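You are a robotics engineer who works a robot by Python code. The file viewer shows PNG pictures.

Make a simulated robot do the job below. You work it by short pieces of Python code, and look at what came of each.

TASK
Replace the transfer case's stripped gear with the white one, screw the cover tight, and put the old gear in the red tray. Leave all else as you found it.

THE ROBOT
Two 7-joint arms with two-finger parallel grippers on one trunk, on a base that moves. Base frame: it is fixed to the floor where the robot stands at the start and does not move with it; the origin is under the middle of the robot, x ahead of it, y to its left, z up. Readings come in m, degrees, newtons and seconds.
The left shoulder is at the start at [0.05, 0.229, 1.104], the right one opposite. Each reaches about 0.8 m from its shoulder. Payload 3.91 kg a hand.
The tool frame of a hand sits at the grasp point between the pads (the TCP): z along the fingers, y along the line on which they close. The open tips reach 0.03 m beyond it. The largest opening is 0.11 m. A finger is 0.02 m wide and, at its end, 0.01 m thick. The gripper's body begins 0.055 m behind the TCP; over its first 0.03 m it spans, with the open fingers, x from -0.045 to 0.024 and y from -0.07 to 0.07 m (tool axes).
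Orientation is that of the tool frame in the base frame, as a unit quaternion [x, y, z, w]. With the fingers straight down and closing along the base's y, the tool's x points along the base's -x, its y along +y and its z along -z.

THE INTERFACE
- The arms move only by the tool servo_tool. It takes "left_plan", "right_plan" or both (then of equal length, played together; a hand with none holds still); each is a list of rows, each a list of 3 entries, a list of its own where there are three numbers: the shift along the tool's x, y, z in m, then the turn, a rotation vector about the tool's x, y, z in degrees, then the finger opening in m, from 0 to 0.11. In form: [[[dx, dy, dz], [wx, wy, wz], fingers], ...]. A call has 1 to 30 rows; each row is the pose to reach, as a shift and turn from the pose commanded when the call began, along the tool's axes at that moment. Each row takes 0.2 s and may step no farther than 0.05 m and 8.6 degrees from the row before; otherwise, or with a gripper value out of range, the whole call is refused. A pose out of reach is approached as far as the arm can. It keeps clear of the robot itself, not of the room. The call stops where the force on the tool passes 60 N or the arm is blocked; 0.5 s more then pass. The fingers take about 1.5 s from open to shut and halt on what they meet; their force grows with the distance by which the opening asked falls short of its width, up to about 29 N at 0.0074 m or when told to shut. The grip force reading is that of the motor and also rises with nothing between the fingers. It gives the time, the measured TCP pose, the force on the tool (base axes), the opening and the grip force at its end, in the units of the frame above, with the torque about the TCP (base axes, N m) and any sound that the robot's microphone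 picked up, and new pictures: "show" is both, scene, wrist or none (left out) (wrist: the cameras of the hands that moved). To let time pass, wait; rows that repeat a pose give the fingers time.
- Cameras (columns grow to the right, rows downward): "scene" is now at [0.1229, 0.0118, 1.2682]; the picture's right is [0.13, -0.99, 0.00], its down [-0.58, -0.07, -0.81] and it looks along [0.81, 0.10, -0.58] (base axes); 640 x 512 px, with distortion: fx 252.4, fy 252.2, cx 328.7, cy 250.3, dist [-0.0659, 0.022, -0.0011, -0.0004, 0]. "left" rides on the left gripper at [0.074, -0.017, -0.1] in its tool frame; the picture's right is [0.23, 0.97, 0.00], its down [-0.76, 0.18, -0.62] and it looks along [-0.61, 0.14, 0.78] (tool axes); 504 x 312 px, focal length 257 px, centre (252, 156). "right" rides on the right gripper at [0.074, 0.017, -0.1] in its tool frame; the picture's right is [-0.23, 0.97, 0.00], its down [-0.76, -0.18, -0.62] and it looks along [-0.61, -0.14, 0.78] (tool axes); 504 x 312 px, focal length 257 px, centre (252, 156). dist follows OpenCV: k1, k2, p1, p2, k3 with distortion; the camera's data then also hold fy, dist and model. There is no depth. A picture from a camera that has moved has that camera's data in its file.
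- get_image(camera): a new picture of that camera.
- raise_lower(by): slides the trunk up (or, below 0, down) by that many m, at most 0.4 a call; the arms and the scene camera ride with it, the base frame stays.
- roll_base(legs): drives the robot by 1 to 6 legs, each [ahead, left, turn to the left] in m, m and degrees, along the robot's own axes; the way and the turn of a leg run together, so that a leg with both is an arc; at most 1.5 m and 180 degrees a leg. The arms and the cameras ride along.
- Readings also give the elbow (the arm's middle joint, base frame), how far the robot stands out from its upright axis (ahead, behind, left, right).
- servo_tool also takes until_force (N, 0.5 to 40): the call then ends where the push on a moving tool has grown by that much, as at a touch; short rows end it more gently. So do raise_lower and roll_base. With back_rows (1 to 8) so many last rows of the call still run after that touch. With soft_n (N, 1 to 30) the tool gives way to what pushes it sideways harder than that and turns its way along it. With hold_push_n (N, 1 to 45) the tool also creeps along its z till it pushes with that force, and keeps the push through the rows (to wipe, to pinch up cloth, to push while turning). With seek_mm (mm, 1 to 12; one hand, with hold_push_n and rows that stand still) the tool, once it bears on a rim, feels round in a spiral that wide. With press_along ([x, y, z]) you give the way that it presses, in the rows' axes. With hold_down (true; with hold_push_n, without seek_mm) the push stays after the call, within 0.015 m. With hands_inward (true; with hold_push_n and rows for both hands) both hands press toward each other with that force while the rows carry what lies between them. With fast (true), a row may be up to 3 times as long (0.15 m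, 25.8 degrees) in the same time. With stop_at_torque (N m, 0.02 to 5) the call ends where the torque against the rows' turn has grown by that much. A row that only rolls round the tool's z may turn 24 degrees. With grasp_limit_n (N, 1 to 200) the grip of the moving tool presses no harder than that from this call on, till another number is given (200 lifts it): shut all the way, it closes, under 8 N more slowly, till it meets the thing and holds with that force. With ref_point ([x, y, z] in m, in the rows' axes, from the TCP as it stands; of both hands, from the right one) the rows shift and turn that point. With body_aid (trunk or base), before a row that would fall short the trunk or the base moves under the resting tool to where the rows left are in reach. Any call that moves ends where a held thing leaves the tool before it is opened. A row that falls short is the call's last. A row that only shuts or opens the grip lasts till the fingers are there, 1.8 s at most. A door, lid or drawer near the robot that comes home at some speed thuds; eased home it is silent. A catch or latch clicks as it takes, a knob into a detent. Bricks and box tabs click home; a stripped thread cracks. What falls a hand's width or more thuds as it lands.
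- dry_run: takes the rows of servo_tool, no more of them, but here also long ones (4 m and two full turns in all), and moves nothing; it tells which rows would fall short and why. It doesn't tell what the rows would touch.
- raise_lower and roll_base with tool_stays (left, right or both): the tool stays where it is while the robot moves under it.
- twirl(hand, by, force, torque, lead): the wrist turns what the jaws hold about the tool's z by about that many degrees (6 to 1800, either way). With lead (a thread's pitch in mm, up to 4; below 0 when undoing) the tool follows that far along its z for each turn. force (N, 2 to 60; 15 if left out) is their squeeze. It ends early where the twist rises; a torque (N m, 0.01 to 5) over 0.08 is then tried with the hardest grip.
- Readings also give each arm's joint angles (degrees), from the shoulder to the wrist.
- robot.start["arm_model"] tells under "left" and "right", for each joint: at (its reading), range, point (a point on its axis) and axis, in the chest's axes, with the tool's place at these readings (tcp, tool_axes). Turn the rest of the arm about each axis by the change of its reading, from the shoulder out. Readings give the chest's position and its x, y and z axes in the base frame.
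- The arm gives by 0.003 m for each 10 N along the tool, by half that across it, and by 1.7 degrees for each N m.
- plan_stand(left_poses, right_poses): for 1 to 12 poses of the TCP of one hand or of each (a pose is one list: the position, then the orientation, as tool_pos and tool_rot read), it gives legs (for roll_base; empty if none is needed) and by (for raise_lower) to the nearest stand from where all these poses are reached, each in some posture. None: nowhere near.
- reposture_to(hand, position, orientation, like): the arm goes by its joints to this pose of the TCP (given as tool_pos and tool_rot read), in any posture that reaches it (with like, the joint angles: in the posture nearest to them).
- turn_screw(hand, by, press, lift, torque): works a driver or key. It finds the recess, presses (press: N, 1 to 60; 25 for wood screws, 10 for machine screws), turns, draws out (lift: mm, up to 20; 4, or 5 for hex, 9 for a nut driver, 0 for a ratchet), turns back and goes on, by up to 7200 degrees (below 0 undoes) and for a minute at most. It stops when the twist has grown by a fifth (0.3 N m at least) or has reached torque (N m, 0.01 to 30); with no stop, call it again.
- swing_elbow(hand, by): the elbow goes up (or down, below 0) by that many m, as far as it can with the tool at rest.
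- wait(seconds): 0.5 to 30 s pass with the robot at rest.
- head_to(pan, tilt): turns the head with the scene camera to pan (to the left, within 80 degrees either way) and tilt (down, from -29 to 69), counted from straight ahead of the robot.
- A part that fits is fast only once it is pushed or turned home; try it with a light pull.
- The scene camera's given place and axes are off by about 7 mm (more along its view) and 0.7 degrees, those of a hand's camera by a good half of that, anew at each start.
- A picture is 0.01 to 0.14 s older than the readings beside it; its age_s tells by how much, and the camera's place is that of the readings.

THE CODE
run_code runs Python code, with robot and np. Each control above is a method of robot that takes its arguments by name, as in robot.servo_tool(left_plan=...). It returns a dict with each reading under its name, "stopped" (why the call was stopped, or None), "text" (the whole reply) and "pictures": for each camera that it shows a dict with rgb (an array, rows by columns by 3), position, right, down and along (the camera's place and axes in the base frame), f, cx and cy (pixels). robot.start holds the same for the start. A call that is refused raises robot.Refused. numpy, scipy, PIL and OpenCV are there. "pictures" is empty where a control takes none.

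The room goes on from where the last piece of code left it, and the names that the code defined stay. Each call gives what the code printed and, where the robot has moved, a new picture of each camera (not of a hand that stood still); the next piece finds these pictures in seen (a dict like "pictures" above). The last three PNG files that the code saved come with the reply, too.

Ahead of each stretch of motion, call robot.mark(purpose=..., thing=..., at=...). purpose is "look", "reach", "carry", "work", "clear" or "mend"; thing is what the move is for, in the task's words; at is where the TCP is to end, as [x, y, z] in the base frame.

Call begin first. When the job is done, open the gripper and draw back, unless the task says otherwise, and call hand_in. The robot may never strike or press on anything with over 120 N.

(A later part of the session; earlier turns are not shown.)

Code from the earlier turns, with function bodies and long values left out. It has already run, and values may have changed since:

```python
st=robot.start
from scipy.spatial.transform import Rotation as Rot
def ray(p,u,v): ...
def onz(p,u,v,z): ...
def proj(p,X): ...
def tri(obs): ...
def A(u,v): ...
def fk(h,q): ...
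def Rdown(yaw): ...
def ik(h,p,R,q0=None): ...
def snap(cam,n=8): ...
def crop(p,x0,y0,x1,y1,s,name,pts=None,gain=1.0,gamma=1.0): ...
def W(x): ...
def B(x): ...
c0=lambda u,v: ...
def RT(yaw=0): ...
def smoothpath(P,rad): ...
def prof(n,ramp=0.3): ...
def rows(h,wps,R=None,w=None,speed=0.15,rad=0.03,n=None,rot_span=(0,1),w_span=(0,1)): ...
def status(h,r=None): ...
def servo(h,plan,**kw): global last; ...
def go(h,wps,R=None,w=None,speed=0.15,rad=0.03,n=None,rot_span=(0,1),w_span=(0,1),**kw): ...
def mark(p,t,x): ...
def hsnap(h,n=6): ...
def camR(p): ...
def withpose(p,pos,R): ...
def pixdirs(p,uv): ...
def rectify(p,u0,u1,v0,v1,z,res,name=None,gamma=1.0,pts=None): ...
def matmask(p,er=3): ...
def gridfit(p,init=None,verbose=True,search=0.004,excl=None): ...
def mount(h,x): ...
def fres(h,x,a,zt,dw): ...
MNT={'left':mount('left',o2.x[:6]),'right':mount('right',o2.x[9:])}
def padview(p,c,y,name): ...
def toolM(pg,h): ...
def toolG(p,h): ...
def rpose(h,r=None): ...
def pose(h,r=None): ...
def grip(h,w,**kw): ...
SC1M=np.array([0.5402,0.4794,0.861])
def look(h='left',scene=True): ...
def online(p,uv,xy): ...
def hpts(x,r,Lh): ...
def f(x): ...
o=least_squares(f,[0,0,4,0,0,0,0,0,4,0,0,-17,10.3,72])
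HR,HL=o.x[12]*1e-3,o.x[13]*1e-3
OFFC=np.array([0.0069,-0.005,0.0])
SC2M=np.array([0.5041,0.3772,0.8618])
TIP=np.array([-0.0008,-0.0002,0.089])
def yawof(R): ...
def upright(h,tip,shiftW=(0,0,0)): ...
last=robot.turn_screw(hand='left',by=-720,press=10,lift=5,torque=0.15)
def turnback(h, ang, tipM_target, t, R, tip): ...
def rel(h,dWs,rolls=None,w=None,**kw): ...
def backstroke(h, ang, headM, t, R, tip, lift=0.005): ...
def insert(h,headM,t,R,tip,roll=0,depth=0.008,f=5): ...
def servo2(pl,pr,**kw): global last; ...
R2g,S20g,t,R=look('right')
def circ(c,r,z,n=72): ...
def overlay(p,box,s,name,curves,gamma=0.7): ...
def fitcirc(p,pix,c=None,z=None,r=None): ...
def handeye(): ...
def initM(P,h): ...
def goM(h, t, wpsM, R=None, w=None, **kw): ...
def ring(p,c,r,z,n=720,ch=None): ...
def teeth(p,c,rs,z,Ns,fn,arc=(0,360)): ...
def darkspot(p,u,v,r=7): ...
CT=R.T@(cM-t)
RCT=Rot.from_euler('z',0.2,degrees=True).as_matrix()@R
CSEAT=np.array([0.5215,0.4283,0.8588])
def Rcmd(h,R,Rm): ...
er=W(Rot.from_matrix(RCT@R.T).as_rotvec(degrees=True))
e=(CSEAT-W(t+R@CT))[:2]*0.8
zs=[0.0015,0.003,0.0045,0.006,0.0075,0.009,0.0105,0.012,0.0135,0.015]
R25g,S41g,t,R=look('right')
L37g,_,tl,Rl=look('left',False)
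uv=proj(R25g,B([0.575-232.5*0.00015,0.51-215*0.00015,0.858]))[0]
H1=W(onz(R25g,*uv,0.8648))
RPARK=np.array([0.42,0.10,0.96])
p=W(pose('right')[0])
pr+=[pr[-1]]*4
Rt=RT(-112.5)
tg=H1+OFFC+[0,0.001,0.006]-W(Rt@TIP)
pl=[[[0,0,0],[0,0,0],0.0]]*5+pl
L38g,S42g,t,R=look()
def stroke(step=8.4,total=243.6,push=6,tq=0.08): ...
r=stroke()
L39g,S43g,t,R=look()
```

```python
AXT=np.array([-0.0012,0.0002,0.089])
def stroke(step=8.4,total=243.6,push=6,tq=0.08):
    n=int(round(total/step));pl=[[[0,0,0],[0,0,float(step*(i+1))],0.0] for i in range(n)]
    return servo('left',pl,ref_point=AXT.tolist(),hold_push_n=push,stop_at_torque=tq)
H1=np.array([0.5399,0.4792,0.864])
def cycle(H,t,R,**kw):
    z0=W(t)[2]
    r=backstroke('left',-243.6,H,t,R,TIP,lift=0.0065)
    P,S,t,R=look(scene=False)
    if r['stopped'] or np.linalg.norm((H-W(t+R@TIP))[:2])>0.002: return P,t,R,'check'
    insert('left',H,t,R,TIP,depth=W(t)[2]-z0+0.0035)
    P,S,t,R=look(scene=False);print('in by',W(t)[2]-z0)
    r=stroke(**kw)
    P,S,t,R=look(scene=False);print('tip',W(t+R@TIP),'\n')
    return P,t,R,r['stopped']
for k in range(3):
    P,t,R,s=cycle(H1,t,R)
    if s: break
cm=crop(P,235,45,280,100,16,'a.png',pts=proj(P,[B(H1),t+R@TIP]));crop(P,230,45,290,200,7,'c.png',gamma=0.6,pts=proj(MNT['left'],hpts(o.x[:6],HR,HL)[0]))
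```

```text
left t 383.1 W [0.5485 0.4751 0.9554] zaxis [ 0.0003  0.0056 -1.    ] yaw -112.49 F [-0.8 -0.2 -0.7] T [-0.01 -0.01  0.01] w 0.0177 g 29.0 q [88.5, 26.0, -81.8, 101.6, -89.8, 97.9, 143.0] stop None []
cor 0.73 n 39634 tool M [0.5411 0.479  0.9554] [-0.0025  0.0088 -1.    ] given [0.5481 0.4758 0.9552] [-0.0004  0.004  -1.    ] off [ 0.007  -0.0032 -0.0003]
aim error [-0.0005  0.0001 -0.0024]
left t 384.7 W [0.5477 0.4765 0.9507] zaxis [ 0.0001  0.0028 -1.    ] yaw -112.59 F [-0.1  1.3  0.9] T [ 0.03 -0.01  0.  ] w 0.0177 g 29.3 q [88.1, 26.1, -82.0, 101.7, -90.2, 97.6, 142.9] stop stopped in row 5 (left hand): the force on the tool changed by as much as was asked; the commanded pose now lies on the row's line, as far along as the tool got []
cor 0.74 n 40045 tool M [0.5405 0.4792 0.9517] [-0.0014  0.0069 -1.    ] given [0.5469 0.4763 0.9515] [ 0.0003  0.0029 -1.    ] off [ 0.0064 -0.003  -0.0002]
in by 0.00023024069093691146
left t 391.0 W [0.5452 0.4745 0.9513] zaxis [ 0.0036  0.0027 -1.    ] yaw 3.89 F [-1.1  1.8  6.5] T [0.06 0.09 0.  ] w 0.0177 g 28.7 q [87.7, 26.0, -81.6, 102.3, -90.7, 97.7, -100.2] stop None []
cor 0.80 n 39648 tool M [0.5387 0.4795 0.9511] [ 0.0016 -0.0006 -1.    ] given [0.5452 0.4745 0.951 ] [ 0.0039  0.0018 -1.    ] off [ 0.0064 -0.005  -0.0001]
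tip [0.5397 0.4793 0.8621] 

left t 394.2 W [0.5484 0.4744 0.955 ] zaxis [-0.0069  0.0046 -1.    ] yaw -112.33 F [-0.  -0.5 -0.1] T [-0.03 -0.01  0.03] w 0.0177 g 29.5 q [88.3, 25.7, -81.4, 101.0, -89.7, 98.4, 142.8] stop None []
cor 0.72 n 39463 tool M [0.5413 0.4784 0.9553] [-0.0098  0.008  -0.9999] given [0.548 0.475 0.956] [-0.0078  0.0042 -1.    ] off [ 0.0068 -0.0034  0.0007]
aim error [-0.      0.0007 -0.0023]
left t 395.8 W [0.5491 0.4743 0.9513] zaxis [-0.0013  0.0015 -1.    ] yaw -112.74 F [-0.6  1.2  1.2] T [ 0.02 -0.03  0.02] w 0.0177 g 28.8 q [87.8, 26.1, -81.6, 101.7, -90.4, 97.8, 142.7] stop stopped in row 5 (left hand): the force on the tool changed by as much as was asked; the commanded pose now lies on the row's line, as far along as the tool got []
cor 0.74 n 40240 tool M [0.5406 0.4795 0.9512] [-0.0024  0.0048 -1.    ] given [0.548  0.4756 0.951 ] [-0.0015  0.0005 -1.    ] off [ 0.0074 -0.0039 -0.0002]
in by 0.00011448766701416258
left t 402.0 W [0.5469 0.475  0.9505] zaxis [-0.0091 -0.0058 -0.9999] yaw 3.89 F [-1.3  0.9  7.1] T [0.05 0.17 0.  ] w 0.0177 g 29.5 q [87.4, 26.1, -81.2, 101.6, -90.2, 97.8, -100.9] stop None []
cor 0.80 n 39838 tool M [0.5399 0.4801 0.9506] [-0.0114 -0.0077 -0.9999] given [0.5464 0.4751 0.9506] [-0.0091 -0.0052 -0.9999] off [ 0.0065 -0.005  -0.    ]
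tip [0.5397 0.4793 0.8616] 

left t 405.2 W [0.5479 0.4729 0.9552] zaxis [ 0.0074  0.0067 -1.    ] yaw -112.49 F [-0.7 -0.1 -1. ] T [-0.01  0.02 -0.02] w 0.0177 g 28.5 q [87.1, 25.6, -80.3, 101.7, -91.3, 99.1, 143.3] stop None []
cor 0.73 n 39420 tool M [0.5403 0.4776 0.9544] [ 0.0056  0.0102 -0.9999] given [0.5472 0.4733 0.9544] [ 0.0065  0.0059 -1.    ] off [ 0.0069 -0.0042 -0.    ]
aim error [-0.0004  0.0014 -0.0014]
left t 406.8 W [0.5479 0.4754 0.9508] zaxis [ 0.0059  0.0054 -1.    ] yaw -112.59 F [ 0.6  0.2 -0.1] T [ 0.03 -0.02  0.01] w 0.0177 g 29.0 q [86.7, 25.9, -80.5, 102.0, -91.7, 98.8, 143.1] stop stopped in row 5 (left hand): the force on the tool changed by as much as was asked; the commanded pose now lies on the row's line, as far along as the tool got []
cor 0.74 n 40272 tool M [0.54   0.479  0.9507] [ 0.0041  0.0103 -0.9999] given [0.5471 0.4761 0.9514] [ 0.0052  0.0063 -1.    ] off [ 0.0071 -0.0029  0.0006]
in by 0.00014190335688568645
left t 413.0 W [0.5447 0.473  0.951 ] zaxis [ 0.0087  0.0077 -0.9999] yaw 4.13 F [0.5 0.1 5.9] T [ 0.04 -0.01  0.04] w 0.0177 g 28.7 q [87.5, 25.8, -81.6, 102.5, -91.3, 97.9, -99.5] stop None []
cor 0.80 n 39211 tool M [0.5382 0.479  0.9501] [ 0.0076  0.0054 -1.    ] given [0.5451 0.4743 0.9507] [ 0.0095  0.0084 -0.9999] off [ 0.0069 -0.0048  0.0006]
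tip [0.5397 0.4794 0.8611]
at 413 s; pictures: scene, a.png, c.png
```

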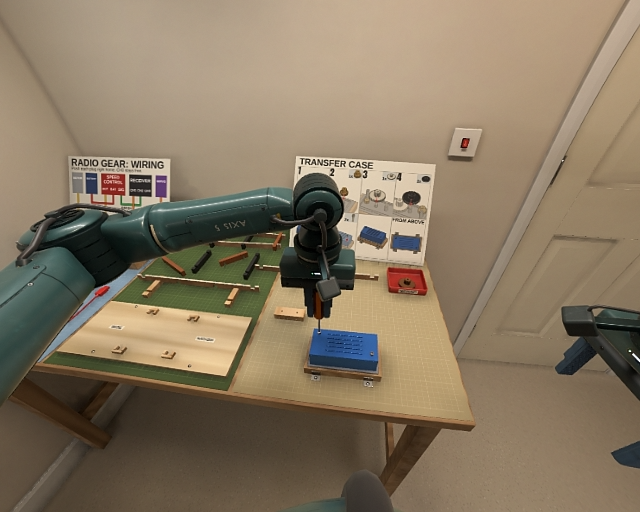

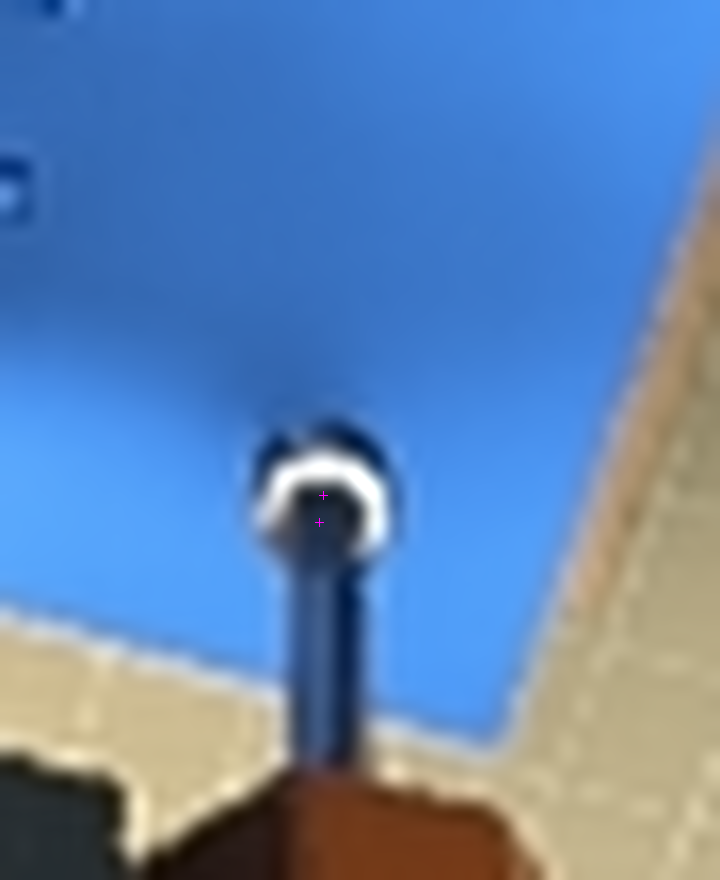

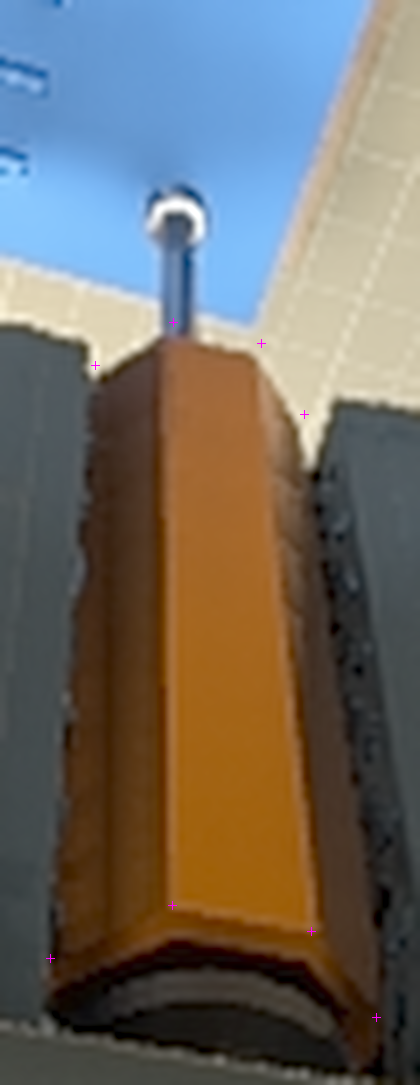

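```python
P,t,R,s=cycle(H1,t,R,step=4.06,total=121.8,push=8)
if not s:
    r=stroke(step=4.06,total=121.8,push=8);s=r['stopped'];P,S,t,R=look(scene=False);print('tip',W(t+R@TIP))
print(last['text'].split('head pan')[1])
cm=crop(P,235,45,280,100,16,'a.png',pts=proj(P,[B(H1),t+R@TIP]));crop(P,230,45,290,200,7,'c.png',gamma=0.6,pts=proj(MNT['left'],hpts(o.x[:6],HR,HL)[0]))
```

```text
left t 416.3 W [0.5482 0.4736 0.9543] zaxis [-0.0069  0.0046 -1.    ] yaw -112.49 F [ 0.7 -0.4  0.4] T [-0.02 -0.01 -0.02] w 0.0177 g 28.9 q [86.7, 25.5, -80.0, 101.0, -90.9, 99.2, 142.7] stop None []
cor 0.73 n 39445 tool M [0.5413 0.4776 0.954 ] [-0.0089  0.006  -0.9999] given [0.5479 0.4739 0.9547] [-0.0073  0.003  -1.    ] off [ 0.0067 -0.0037  0.0007]
aim error [-0.0001  0.0017 -0.001 ]
left t 417.9 W [0.5492 0.4753 0.9497] zaxis [-0.007   0.0018 -1.    ] yaw -112.59 F [-0.3 -0.2  0.3] T [ 0.01 -0.01  0.01] w 0.0177 g 28.7 q [86.4, 25.8, -80.2, 101.4, -91.3, 98.9, 142.4] stop stopped in row 5 (left hand): the force on the tool changed by as much as was asked; the commanded pose now lies on the row's line, as far along as the tool got []
cor 0.74 n 40631 tool M [0.541  0.4794 0.9503] [-0.0073  0.0063 -1.    ] given [0.5482 0.4758 0.9492] [-0.0062  0.0028 -1.    ] off [ 0.0072 -0.0035 -0.001 ]
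in by 0.0001539584043170894
left t 424.3 W [0.5484 0.4746 0.9517] zaxis [ 0.  0. -1.] yaw 125.74 F [-0.5  0.   7.7] T [-0.03  0.04  0.02] w 0.0177 g 29.0 q [86.7, 25.7, -80.7, 101.5, -91.4, 98.2, 21.2] stop None []
cor 0.62 n 18652 tool M [0.5397 0.4782 0.9502] [ 0.0045 -0.0003 -1.    ] given [0.5479 0.4743 0.95  ] [ 0.0001 -0.0003 -1.    ] off [ 0.0083 -0.0039 -0.0002]
tip [0.5398 0.4789 0.8612] 

left t 430.7 W [0.5467 0.4749 0.9496] zaxis [-0.002  -0.0004 -1.    ] yaw 4.01 F [-1.1  1.2  7.4] T [0.06 0.02 0.04] w 0.0177 g 29.0 q [86.9, 26.0, -81.1, 102.1, -91.1, 98.0, -100.2] stop None []
cor 0.80 n 39894 tool M [0.5391 0.4797 0.9497] [-0.0024 -0.0028 -1.    ] given [0.5464 0.4745 0.9492] [ 0.     -0.0004 -1.    ] off [ 0.0074 -0.0052 -0.0005]
tip [0.5397 0.4793 0.8607]
, tilt: [7.2, 35.6]
at 431 s; pictures: scene, a.png, c.png
```

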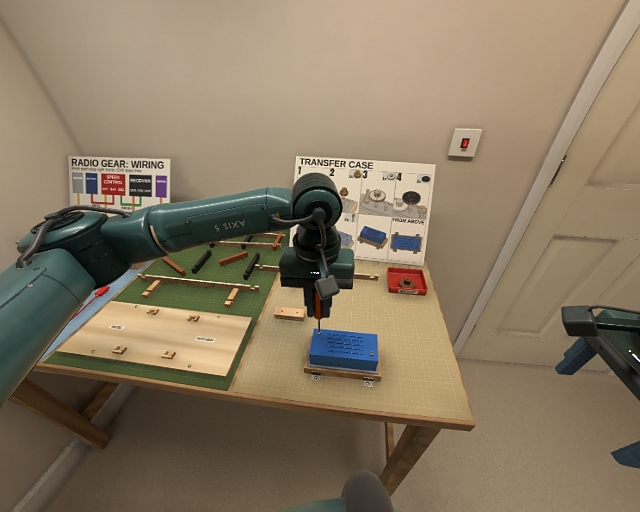

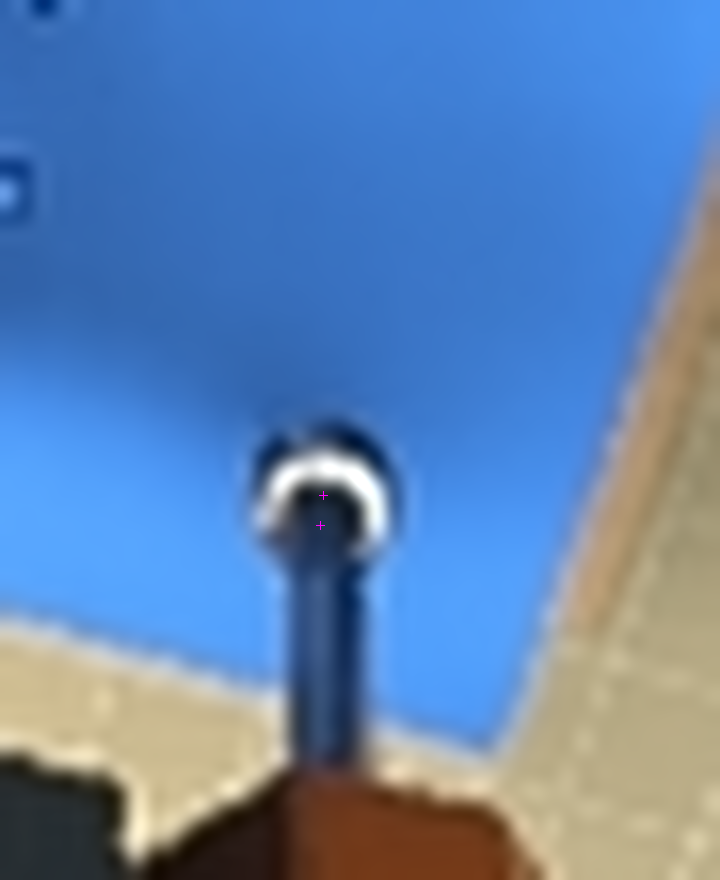

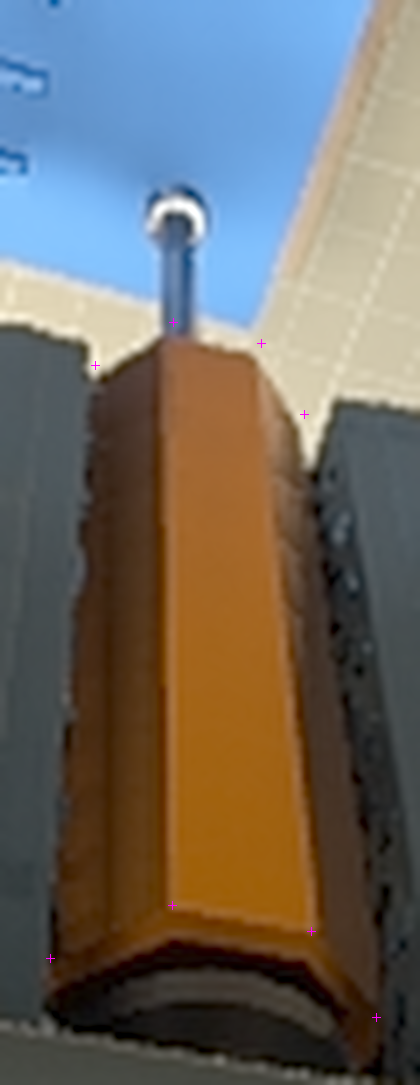

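```python
def cycle(H,t,R,**kw):
    z0=W(t)[2]
    r=backstroke('left',-243.6,H+[0,0.0007,0],t,R,TIP,lift=0.0075)
    P,S,t,R=look(scene=False)
    if r['stopped'] or np.linalg.norm((H-W(t+R@TIP))[:2])>0.0022: return P,t,R,'check'
    insert('left',H,t,R,TIP,depth=W(t)[2]-z0+0.0035)
    P,S,t,R=look(scene=False);print('in by',W(t)[2]-z0)
    r=stroke(**kw)
    P,S,t,R=look(scene=False);print('tip',W(t+R@TIP),'\n')
    return P,t,R,r['stopped']
P,t,R,s=cycle(H1,t,R,step=4.06,total=121.8,push=8)
if not s:
    r=stroke(step=4.06,total=121.8,push=8);s=r['stopped'];P,S,t,R=look(scene=False);print('tip',W(t+R@TIP))
print(last['text'].split('head pan')[1])
cm=crop(P,235,45,280,100,16,'a.png',pts=proj(P,[B(H1),t+R@TIP]));crop(P,230,45,290,200,7,'c.png',gamma=0.6,pts=proj(MNT['left'],hpts(o.x[:6],HR,HL)[0]))
```

```text
left t 433.9 W [0.5479 0.4751 0.9543] zaxis [-0.0027  0.003  -1.    ] yaw -112.59 F [-0.3  1.3 -0.3] T [-0.02  0.02  0.02] w 0.0177 g 29.1 q [85.0, 25.7, -78.6, 101.7, -92.6, 100.0, 142.8] stop None []
cor 0.73 n 39761 tool M [0.5405 0.4789 0.9536] [-0.0023  0.0055 -1.    ] given [0.547  0.476  0.9533] [-0.0011  0.002  -1.    ] off [ 0.0065 -0.0029 -0.0003]
aim error [ 0.0001  0.0005 -0.0006]
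left t 435.4 W [0.5482 0.4754 0.9484] zaxis [-0.0013  0.0015 -1.    ] yaw -112.74 F [-0.5  1.2  0.4] T [ 0.01  0.   -0.03] w 0.0177 g 29.7 q [84.6, 25.9, -78.9, 101.9, -92.9, 99.6, 142.5] stop stopped in row 5 (left hand): the force on the tool changed by as much as was asked; the commanded pose now lies on the row's line, as far along as the tool got []
cor 0.74 n 40466 tool M [0.5405 0.4797 0.9498] [-0.002   0.0037 -1.    ] given [0.5476 0.4762 0.9492] [-0.0013 -0.     -1.    ] off [ 0.0071 -0.0035 -0.0006]
in by 9.535513078551272e-05
left t 441.8 W [0.5486 0.4729 0.9496] zaxis [ 0.0019 -0.0006 -1.    ] yaw 125.90 F [-0.3  0.4  9.5] T [0.   0.05 0.06] w 0.0177 g 28.6 q [85.7, 25.6, -80.2, 101.6, -92.3, 98.5, 21.4] stop None []
cor 0.62 n 18282 tool M [0.5396 0.4782 0.9497] [ 0.0052 -0.0002 -1.    ] given [0.5477 0.4741 0.9493] [ 0.0017 -0.0007 -1.    ] off [ 0.008  -0.004  -0.0004]
tip [0.5398 0.4789 0.8607] 

left t 448.1 W [0.5458 0.4741 0.9502] zaxis [-0.0023  0.0016 -1.    ] yaw 4.36 F [-0.9 -0.3  5.6] T [0.08 0.02 0.01] w 0.0177 g 29.0 q [86.4, 25.9, -81.1, 101.8, -91.5, 98.0, -100.1] stop None []
cor 0.81 n 39707 tool M [0.5396 0.4795 0.9492] [-0.0081 -0.0009 -1.    ] given [0.546  0.4743 0.9496] [-0.0038  0.0024 -1.    ] off [ 0.0065 -0.0051  0.0003]
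tip [0.5396 0.4792 0.8602]
, tilt: [7.2, 35.6]
at 448 s; pictures: scene, a.png, c.png
```

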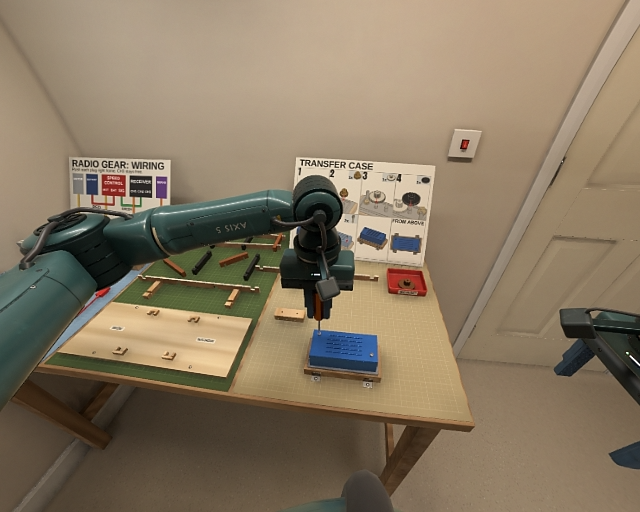

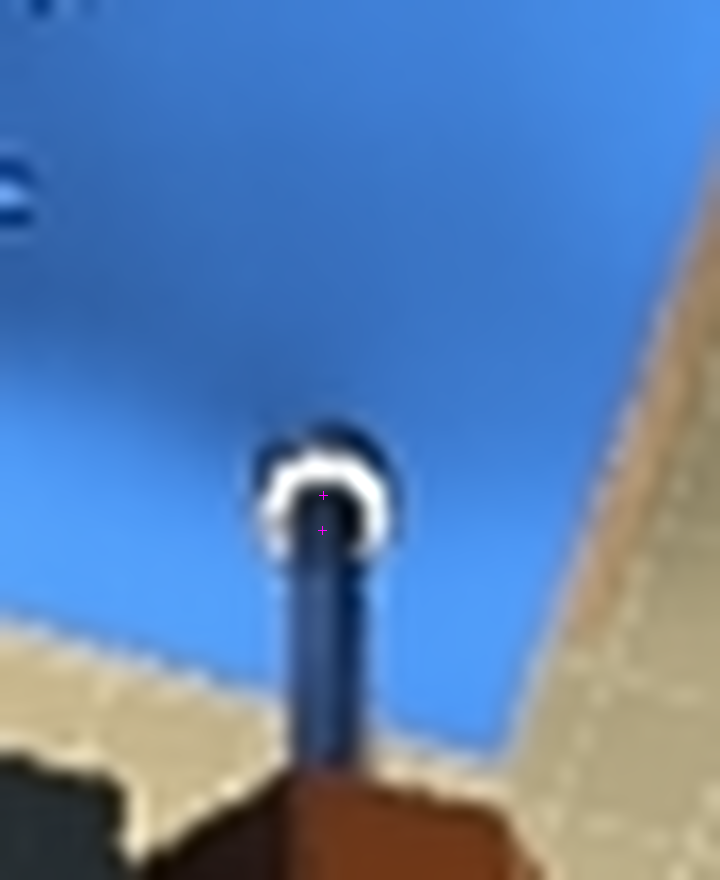

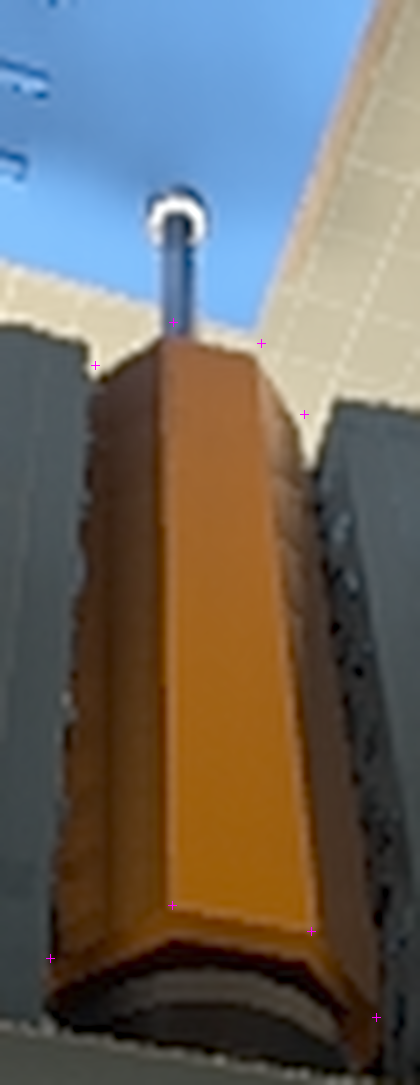

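```python
P,t,R,s=cycle(H1,t,R,step=4.06,total=121.8,push=8)
if not s:
    r=stroke(step=4.06,total=121.8,push=8);s=r['stopped'];P,S,t,R=look(scene=False);print('tip',W(t+R@TIP))
print(last['text'].split('head pan')[1])
cm=crop(P,235,45,280,100,16,'a.png',pts=proj(P,[B(H1),t+R@TIP]));crop(P,230,45,290,200,7,'c.png',gamma=0.6,pts=proj(MNT['left'],hpts(o.x[:6],HR,HL)[0]))
```

```text
left t 451.5 W [0.5472 0.476  0.9531] zaxis [-0.0001 -0.0028 -1.    ] yaw -112.33 F [ 0.3 -0.7 -0.6] T [-0.   -0.02 -0.03] w 0.0177 g 29.0 q [85.1, 26.0, -78.9, 102.1, -92.4, 99.5, 143.1] stop None []
cor 0.73 n 39668 tool M [0.5395 0.4794 0.9531] [-0.0009 -0.0006 -1.    ] given [0.5467 0.4765 0.9531] [ 0.001  -0.0032 -1.    ] off [ 0.0072 -0.0029  0.    ]
aim error [ 0.0009  0.0005 -0.0001]
left t 453.1 W [0.5484 0.4765 0.9496] zaxis [ 0.  0. -1.] yaw -112.49 F [ 0.3 -0.3 -0.3] T [ 0.02  0.01 -0.03] w 0.0177 g 29.4 q [84.8, 26.1, -79.2, 102.0, -92.8, 99.2, 142.7] stop stopped in row 5 (left hand): the force on the tool changed by as much as was asked; the commanded pose now lies on the row's line, as far along as the tool got []
cor 0.74 n 40374 tool M [0.5405 0.4798 0.9493] [-0.0009  0.0006 -1.    ] given [0.5473 0.4761 0.9491] [ 0.0014 -0.0022 -1.    ] off [ 0.0068 -0.0037 -0.0002]
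in by 9.123662901711072e-05
left t 456.8 W [0.5482 0.4752 0.9496] zaxis [ 0.0053 -0.0019 -1.    ] yaw -145.52 F [-0.  -0.6  1. ] T [-0.01  0.1   0.03] w 0.0177 g 28.8 q [85.2, 26.0, -79.6, 102.0, -92.8, 98.9, 109.8] stop stopped in row 9 (left hand): the torque grew by the amount asked; the commanded pose is now the measured one []
cor 0.80 n 42220 tool M [0.5404 0.4793 0.9493] [ 0.0041  0.0023 -1.    ] given [0.5476 0.476  0.949 ] [ 0.0055 -0.0008 -1.    ] off [ 0.0072 -0.0033 -0.0003]
tip [0.54   0.4792 0.8603] 

, tilt: [7.2, 35.6]
stopped in row 9 (left hand): the torque grew by the amount asked; the commanded pose is now the measured one
at 457 s; pictures: scene, left, a.png, c.png
```

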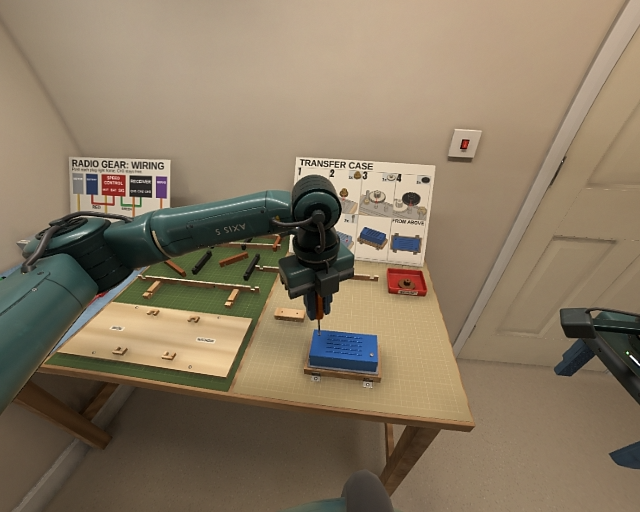

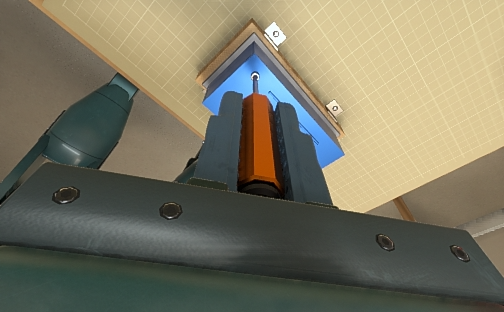

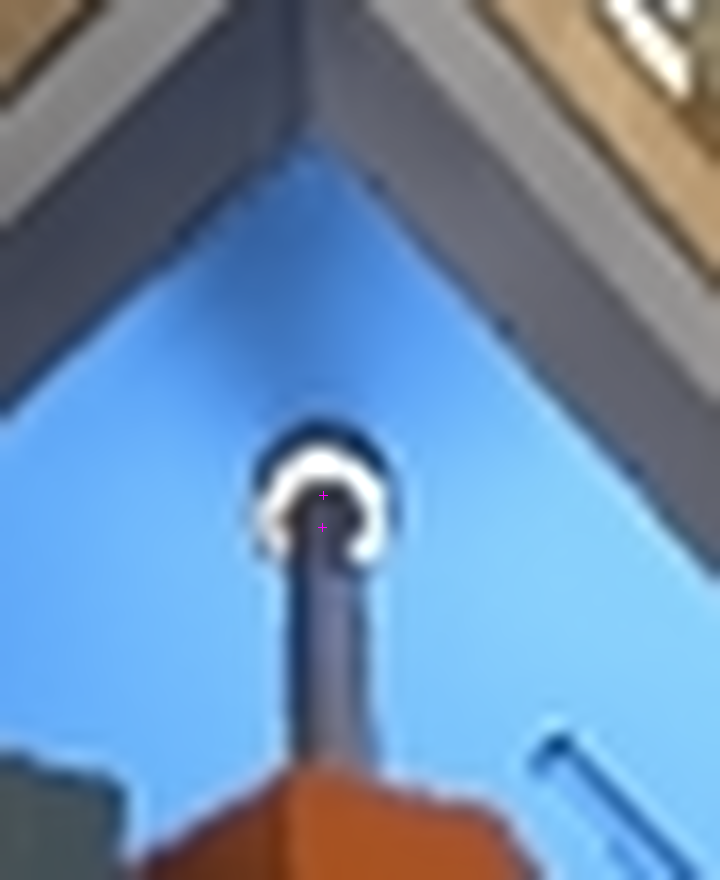

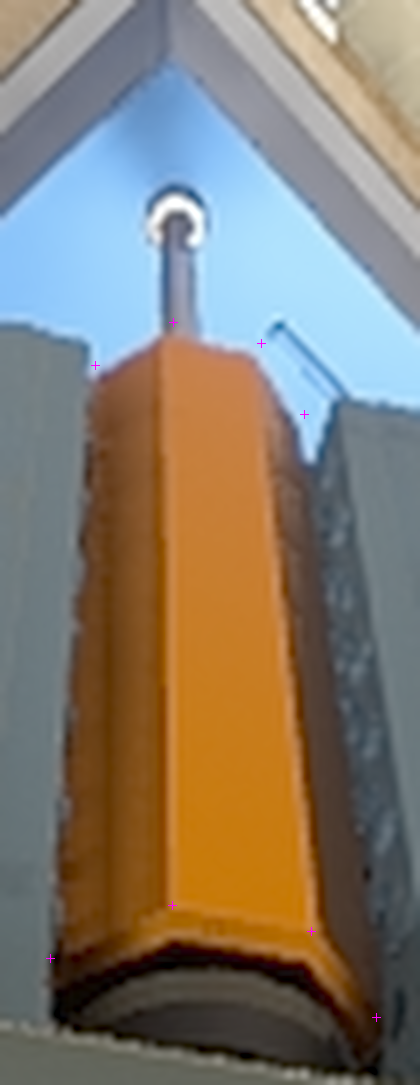

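```python
def snug(deg,tq,step=1.0):
    n=int(round(deg/step));pl=[[[0,0,0],[0,0,float(step*(i+1))],0.0] for i in range(n)]
    return servo('left',pl,ref_point=AXT.tolist(),hold_push_n=10,stop_at_torque=tq)
tz=0.03
for k in range(4):
    r=snug(5,max(0.06,0.33-tz));tz=r['left_torque'][2]
    if r['stopped'] or tz>0.29 or r['left_width']>0.0182: break
P,S,t,R=look(scene=False);print('tip',W(t+R@TIP))
crop(P,230,45,290,200,7,'c.png',gamma=0.6,pts=proj(MNT['left'],hpts(o.x[:6],HR,HL)[0]))
```

```text
left t 458.3 W [0.548  0.475  0.9496] zaxis [ 0.0063  0.0005 -1.    ] yaw -150.73 F [-1.4  1.  10.4] T [0.11 0.03 0.08] w 0.0177 g 29.1 q [85.2, 25.9, -79.7, 101.9, -92.9, 98.8, 104.6] stop None []
left t 459.5 W [0.5482 0.4749 0.9496] zaxis [ 0.0063  0.0003 -1.    ] yaw -155.22 F [-0.7 -0.2 11. ] T [0.09 0.08 0.12] w 0.0177 g 29.4 q [85.3, 25.9, -79.8, 101.9, -92.8, 98.8, 100.0] stop None []
left t 460.8 W [0.5481 0.4746 0.9496] zaxis [ 0.0057  0.0019 -1.    ] yaw -160.04 F [-2.1 -0.6 12.2] T [0.1  0.02 0.18] w 0.0177 g 29.1 q [85.3, 25.9, -79.9, 101.9, -92.9, 98.7, 95.3] stop None []
left t 462.2 W [0.5492 0.4752 0.9493] zaxis [ 0.0019  0.0005 -1.    ] yaw -165.31 F [-2.6  0.7  9.9] T [0.04 0.03 0.14] w 0.0177 g 29.0 q [85.3, 25.8, -79.9, 101.5, -92.6, 98.7, 89.8] stop None []
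cor 0.81 n 39226 tool M [0.5406 0.4788 0.9492] [ 0.0025  0.0034 -1.    ] given [0.5482 0.4759 0.9487] [ 0.0025 -0.0001 -1.    ] off [ 0.0076 -0.0029 -0.0005]
tip [0.54   0.4791 0.8602]
at 462 s; pictures: scene, left, c.png
```

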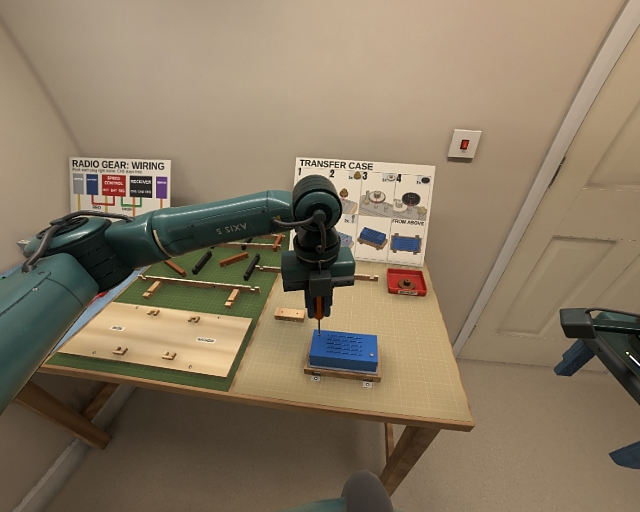

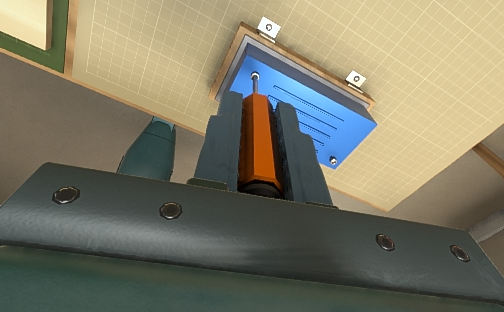

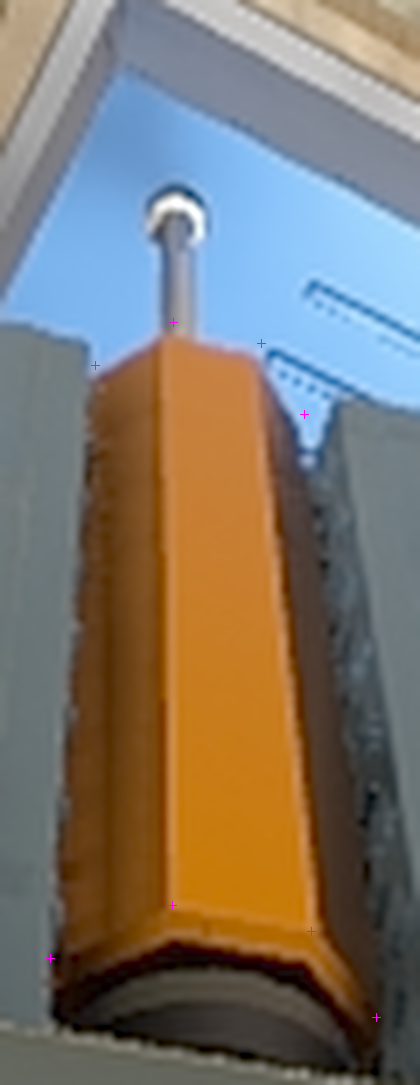

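```python
tz=0.16
for k in range(4):
    r=snug(9,max(0.08,0.35-tz),1.5);tz=r['left_torque'][2];print([k_ for k_ in r.keys() if k_ not in st.keys()])
    if r['stopped'] or tz>0.3 or r['left_width']>0.0182: break
P,S,t,R=look(scene=False);print('tip',W(t+R@TIP))
crop(P,230,45,290,200,7,'c.png',gamma=0.6,pts=proj(MNT['left'],hpts(o.x[:6],HR,HL)[0]))
```

```text
left t 463.9 W [0.5489 0.4751 0.9493] zaxis [ 0.0063 -0.0008 -1.    ] yaw -174.49 F [-1.2  1.1  9.9] T [ 0.05 -0.02  0.09] w 0.0177 g 29.1 q [85.4, 25.9, -80.0, 101.8, -92.7, 98.6, 80.8] stop None []
["left joints allow a turn about the tool's z of"]
left t 466.1 W [0.549  0.4751 0.9501] zaxis [ 0.0121 -0.0005 -0.9999] yaw 176.95 F [-1.8  0.8 10.7] T [ 0.07 -0.01  0.3 ] w 0.0177 g 29.3 q [85.4, 26.0, -80.0, 102.1, -92.8, 98.3, 72.5] stop None []
["left joints allow a turn about the tool's z of"]
left t 467.8 W [0.5492 0.4751 0.9501] zaxis [ 0.0042 -0.0058 -1.    ] yaw 167.66 F [-2.   0.   8.3] T [ 0.08 -0.08  0.29] w 0.0177 g 29.6 q [85.5, 26.1, -80.1, 101.9, -92.6, 98.2, 63.1] stop None []
["left joints allow a turn about the tool's z of"]
left t 469.6 W [0.5489 0.475  0.9501] zaxis [ 0.0077 -0.0083 -0.9999] yaw 158.92 F [-3.3  0.9  9.8] T [0.03 0.01 0.36] w 0.0177 g 29.3 q [85.6, 26.1, -80.2, 102.0, -92.6, 98.1, 54.2] stop None []
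["left joints allow a turn about the tool's z of"]
cor 0.80 n 25801 tool M [0.5397 0.4789 0.9491] [ 0.0101 -0.004  -0.9999] given [0.5484 0.4757 0.95  ] [ 0.0076 -0.0072 -0.9999] off [ 0.0088 -0.0032  0.0009]
tip [0.5399 0.479  0.8601]
at 470 s; pictures: scene, left, c.png
```

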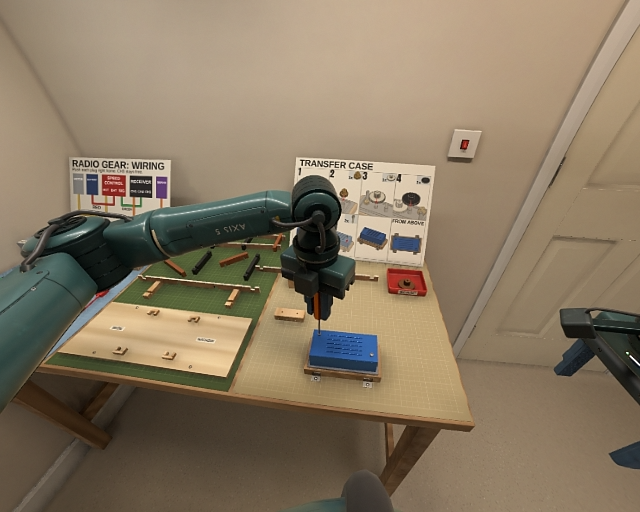

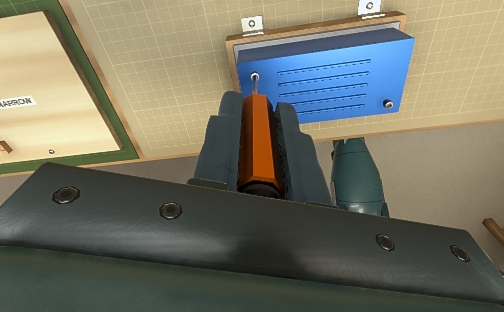

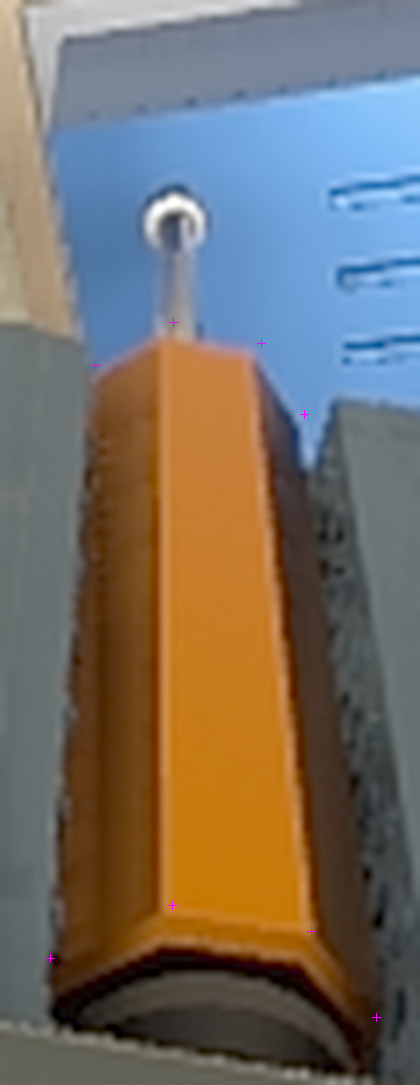

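```python
r=snug(12,0.2,1.5);print(r['text'].split('head pan')[1])
L40g,S,t,R=look(scene=False);print('tip',W(t+R@TIP))
crop(L40g,230,45,290,200,7,'c.png',gamma=0.6,pts=proj(MNT['left'],hpts(o.x[:6],HR,HL)[0]))
u,v=proj(L40g,B(SC2M+[0,0,0.003]))[0];cz=crop(L40g,int(u)-20,int(v)-20,int(u)+20,int(v)+20,16,'a.png',pts=[(u,v)])
```

```text
left t 471.5 W [0.549  0.4749 0.9501] zaxis [ 0.0048 -0.0087 -1.    ] yaw 147.20 F [-3.7  0.4  7.8] T [-0.02 -0.04  0.44] w 0.0184 g 29.0 q [85.6, 26.1, -80.2, 102.0, -92.4, 97.9, 42.5] stop None []
, tilt: [7.2, 35.6]
cor 0.75 n 21074 tool M [0.5397 0.4788 0.9491] [ 0.0081 -0.0051 -1.    ] given [0.5482 0.4761 0.9496] [ 0.005  -0.009  -0.9999] off [ 0.0084 -0.0027  0.0005]
tip [0.5399 0.4789 0.8601]
at 472 s; pictures: scene, left, c.png, a.png
```

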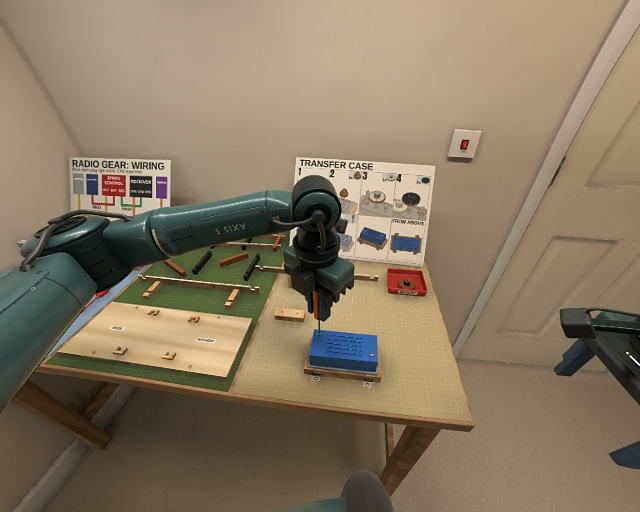

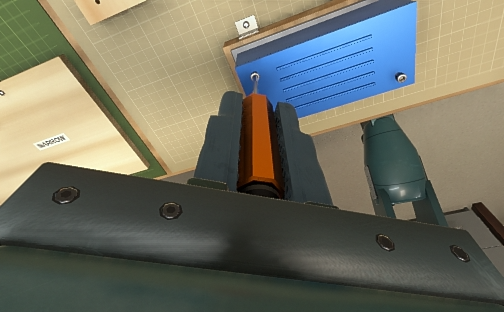

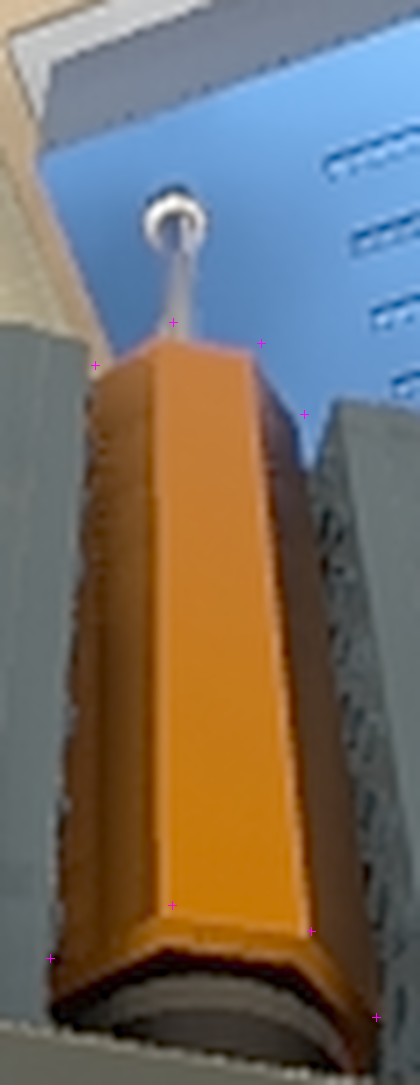

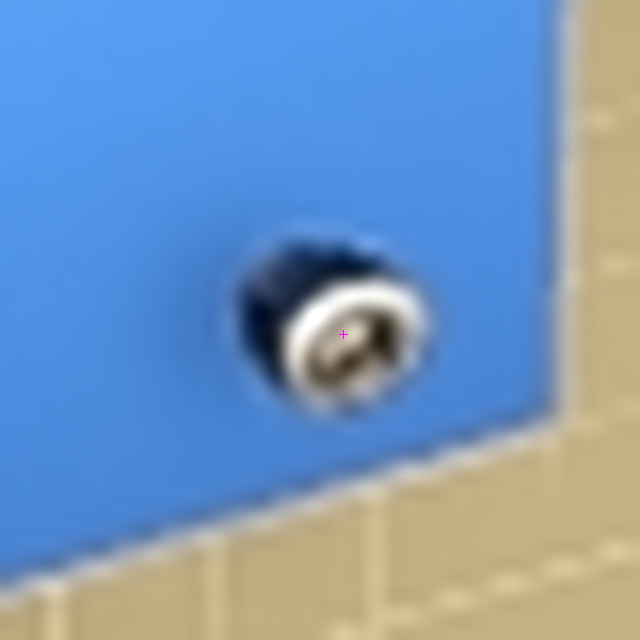

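```python
mark('clear','rear-left cover screw',W(pose('left')[0])+[0,0,0.018])
rel('left',[(-0.0003,0,0.0005),(-0.0005,0,0.001),(-0.0005,0,0.002)],[-3,-6,-7])
rel('left',[(0,0,z) for z in (0.002,0.005,0.009,0.013)],until_force=10)
L41g,S,t,R=look(scene=False);print('tip',W(t+R@TIP))
crop(L41g,230,45,290,200,7,'c.png',gamma=0.6,pts=proj(MNT['left'],hpts(o.x[:6],HR,HL)[0]));cm=crop(L41g,235,45,280,100,16,'a.png',pts=proj(L41g,[B([0.5399,0.4791,0.8618]),t+R@TIP]))
```

```text
left t 472.4 W [0.549  0.4748 0.95  ] zaxis [ 0.0058 -0.0025 -1.    ] yaw 153.16 F [-0.8  0.9  6.3] T [ 0.01 -0.02 -0.02] w 0.0184 g 29.0 q [85.6, 26.0, -80.2, 102.0, -92.6, 98.2, 48.7] stop None []
left t 473.6 W [0.5488 0.4738 0.9604] zaxis [ 0.0037 -0.0043 -1.    ] yaw 153.31 F [0.4 0.1 0.2] T [ 0.01 -0.02 -0.01] w 0.0184 g 29.0 q [86.7, 25.9, -79.4, 101.8, -91.3, 99.2, 48.8] stop None []
cor 0.80 n 22234 tool M [0.5401 0.4789 0.9602] [ 0.0083 -0.0031 -1.    ] given [0.5475 0.4748 0.9603] [ 0.0037 -0.0043 -1.    ] off [ 0.0074 -0.0041  0.0001]
tip [0.5402 0.4792 0.8712]
at 474 s; pictures: scene, left, c.png, a.png
```

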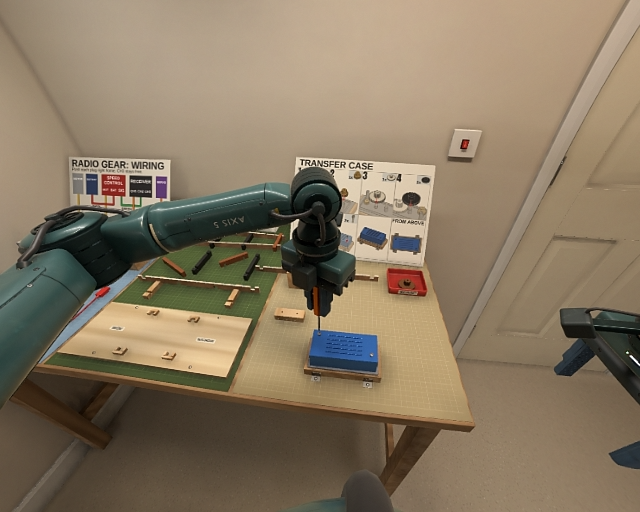

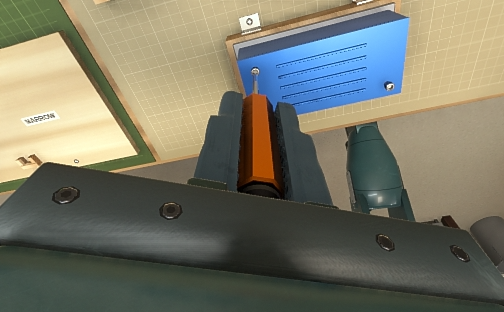

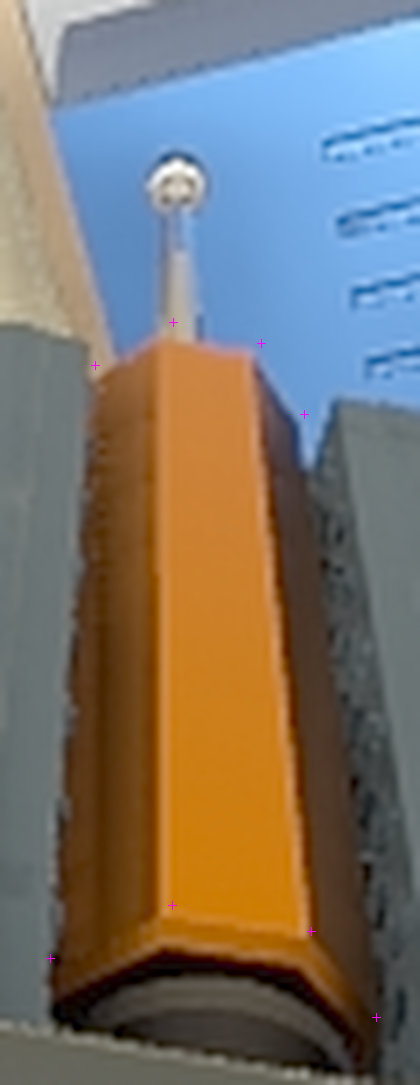

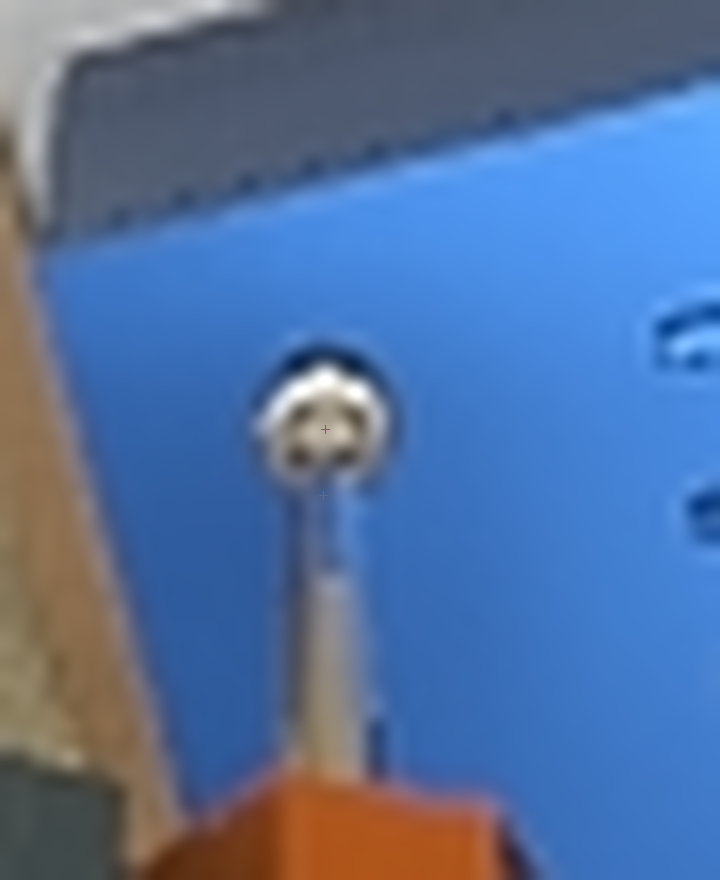

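```python
H2=np.array([0.5039,0.3772,0.865]);Rt=RT(-131);tg=H2+[0,0,0.006]-W(Rt@TIP)
mark('reach','front-right cover screw',tg+OFFC)
goM('left',t,[(W(t)+tg)/2+[0,0,0.012],tg],Rt,0.0,speed=0.08,rad=0.05)
L42g,S44g,t,R=look();print('tip',W(t+R@TIP))
cm=crop(L42g,235,45,280,100,16,'a.png',pts=proj(L42g,[B(H2),t+R@TIP]));cn=crop(S44g,352,322,397,367,18,'b.png',pts=proj(S44g,[B(H2)]))
```

```text
left t 476.6 W [0.5129 0.3732 0.9598] zaxis [ 0.0006  0.0028 -1.    ] yaw -130.99 F [-0.1 -0.2 -0.7] T [-0.02  0.   -0.03] w 0.0184 g 29.0 q [87.2, 8.8, -80.6, 96.0, -92.0, 99.3, 135.9] stop None []
cor 0.85 n 26436 tool M [0.505  0.3765 0.9596] [-0.0007  0.004  -1.    ] given [0.5118 0.3733 0.9594] [ 0.0016  0.0026 -1.    ] off [ 0.0068 -0.0032 -0.0002]
tip [0.5042 0.3763 0.8706]
at 477 s; pictures: scene, left, a.png, b.png
```

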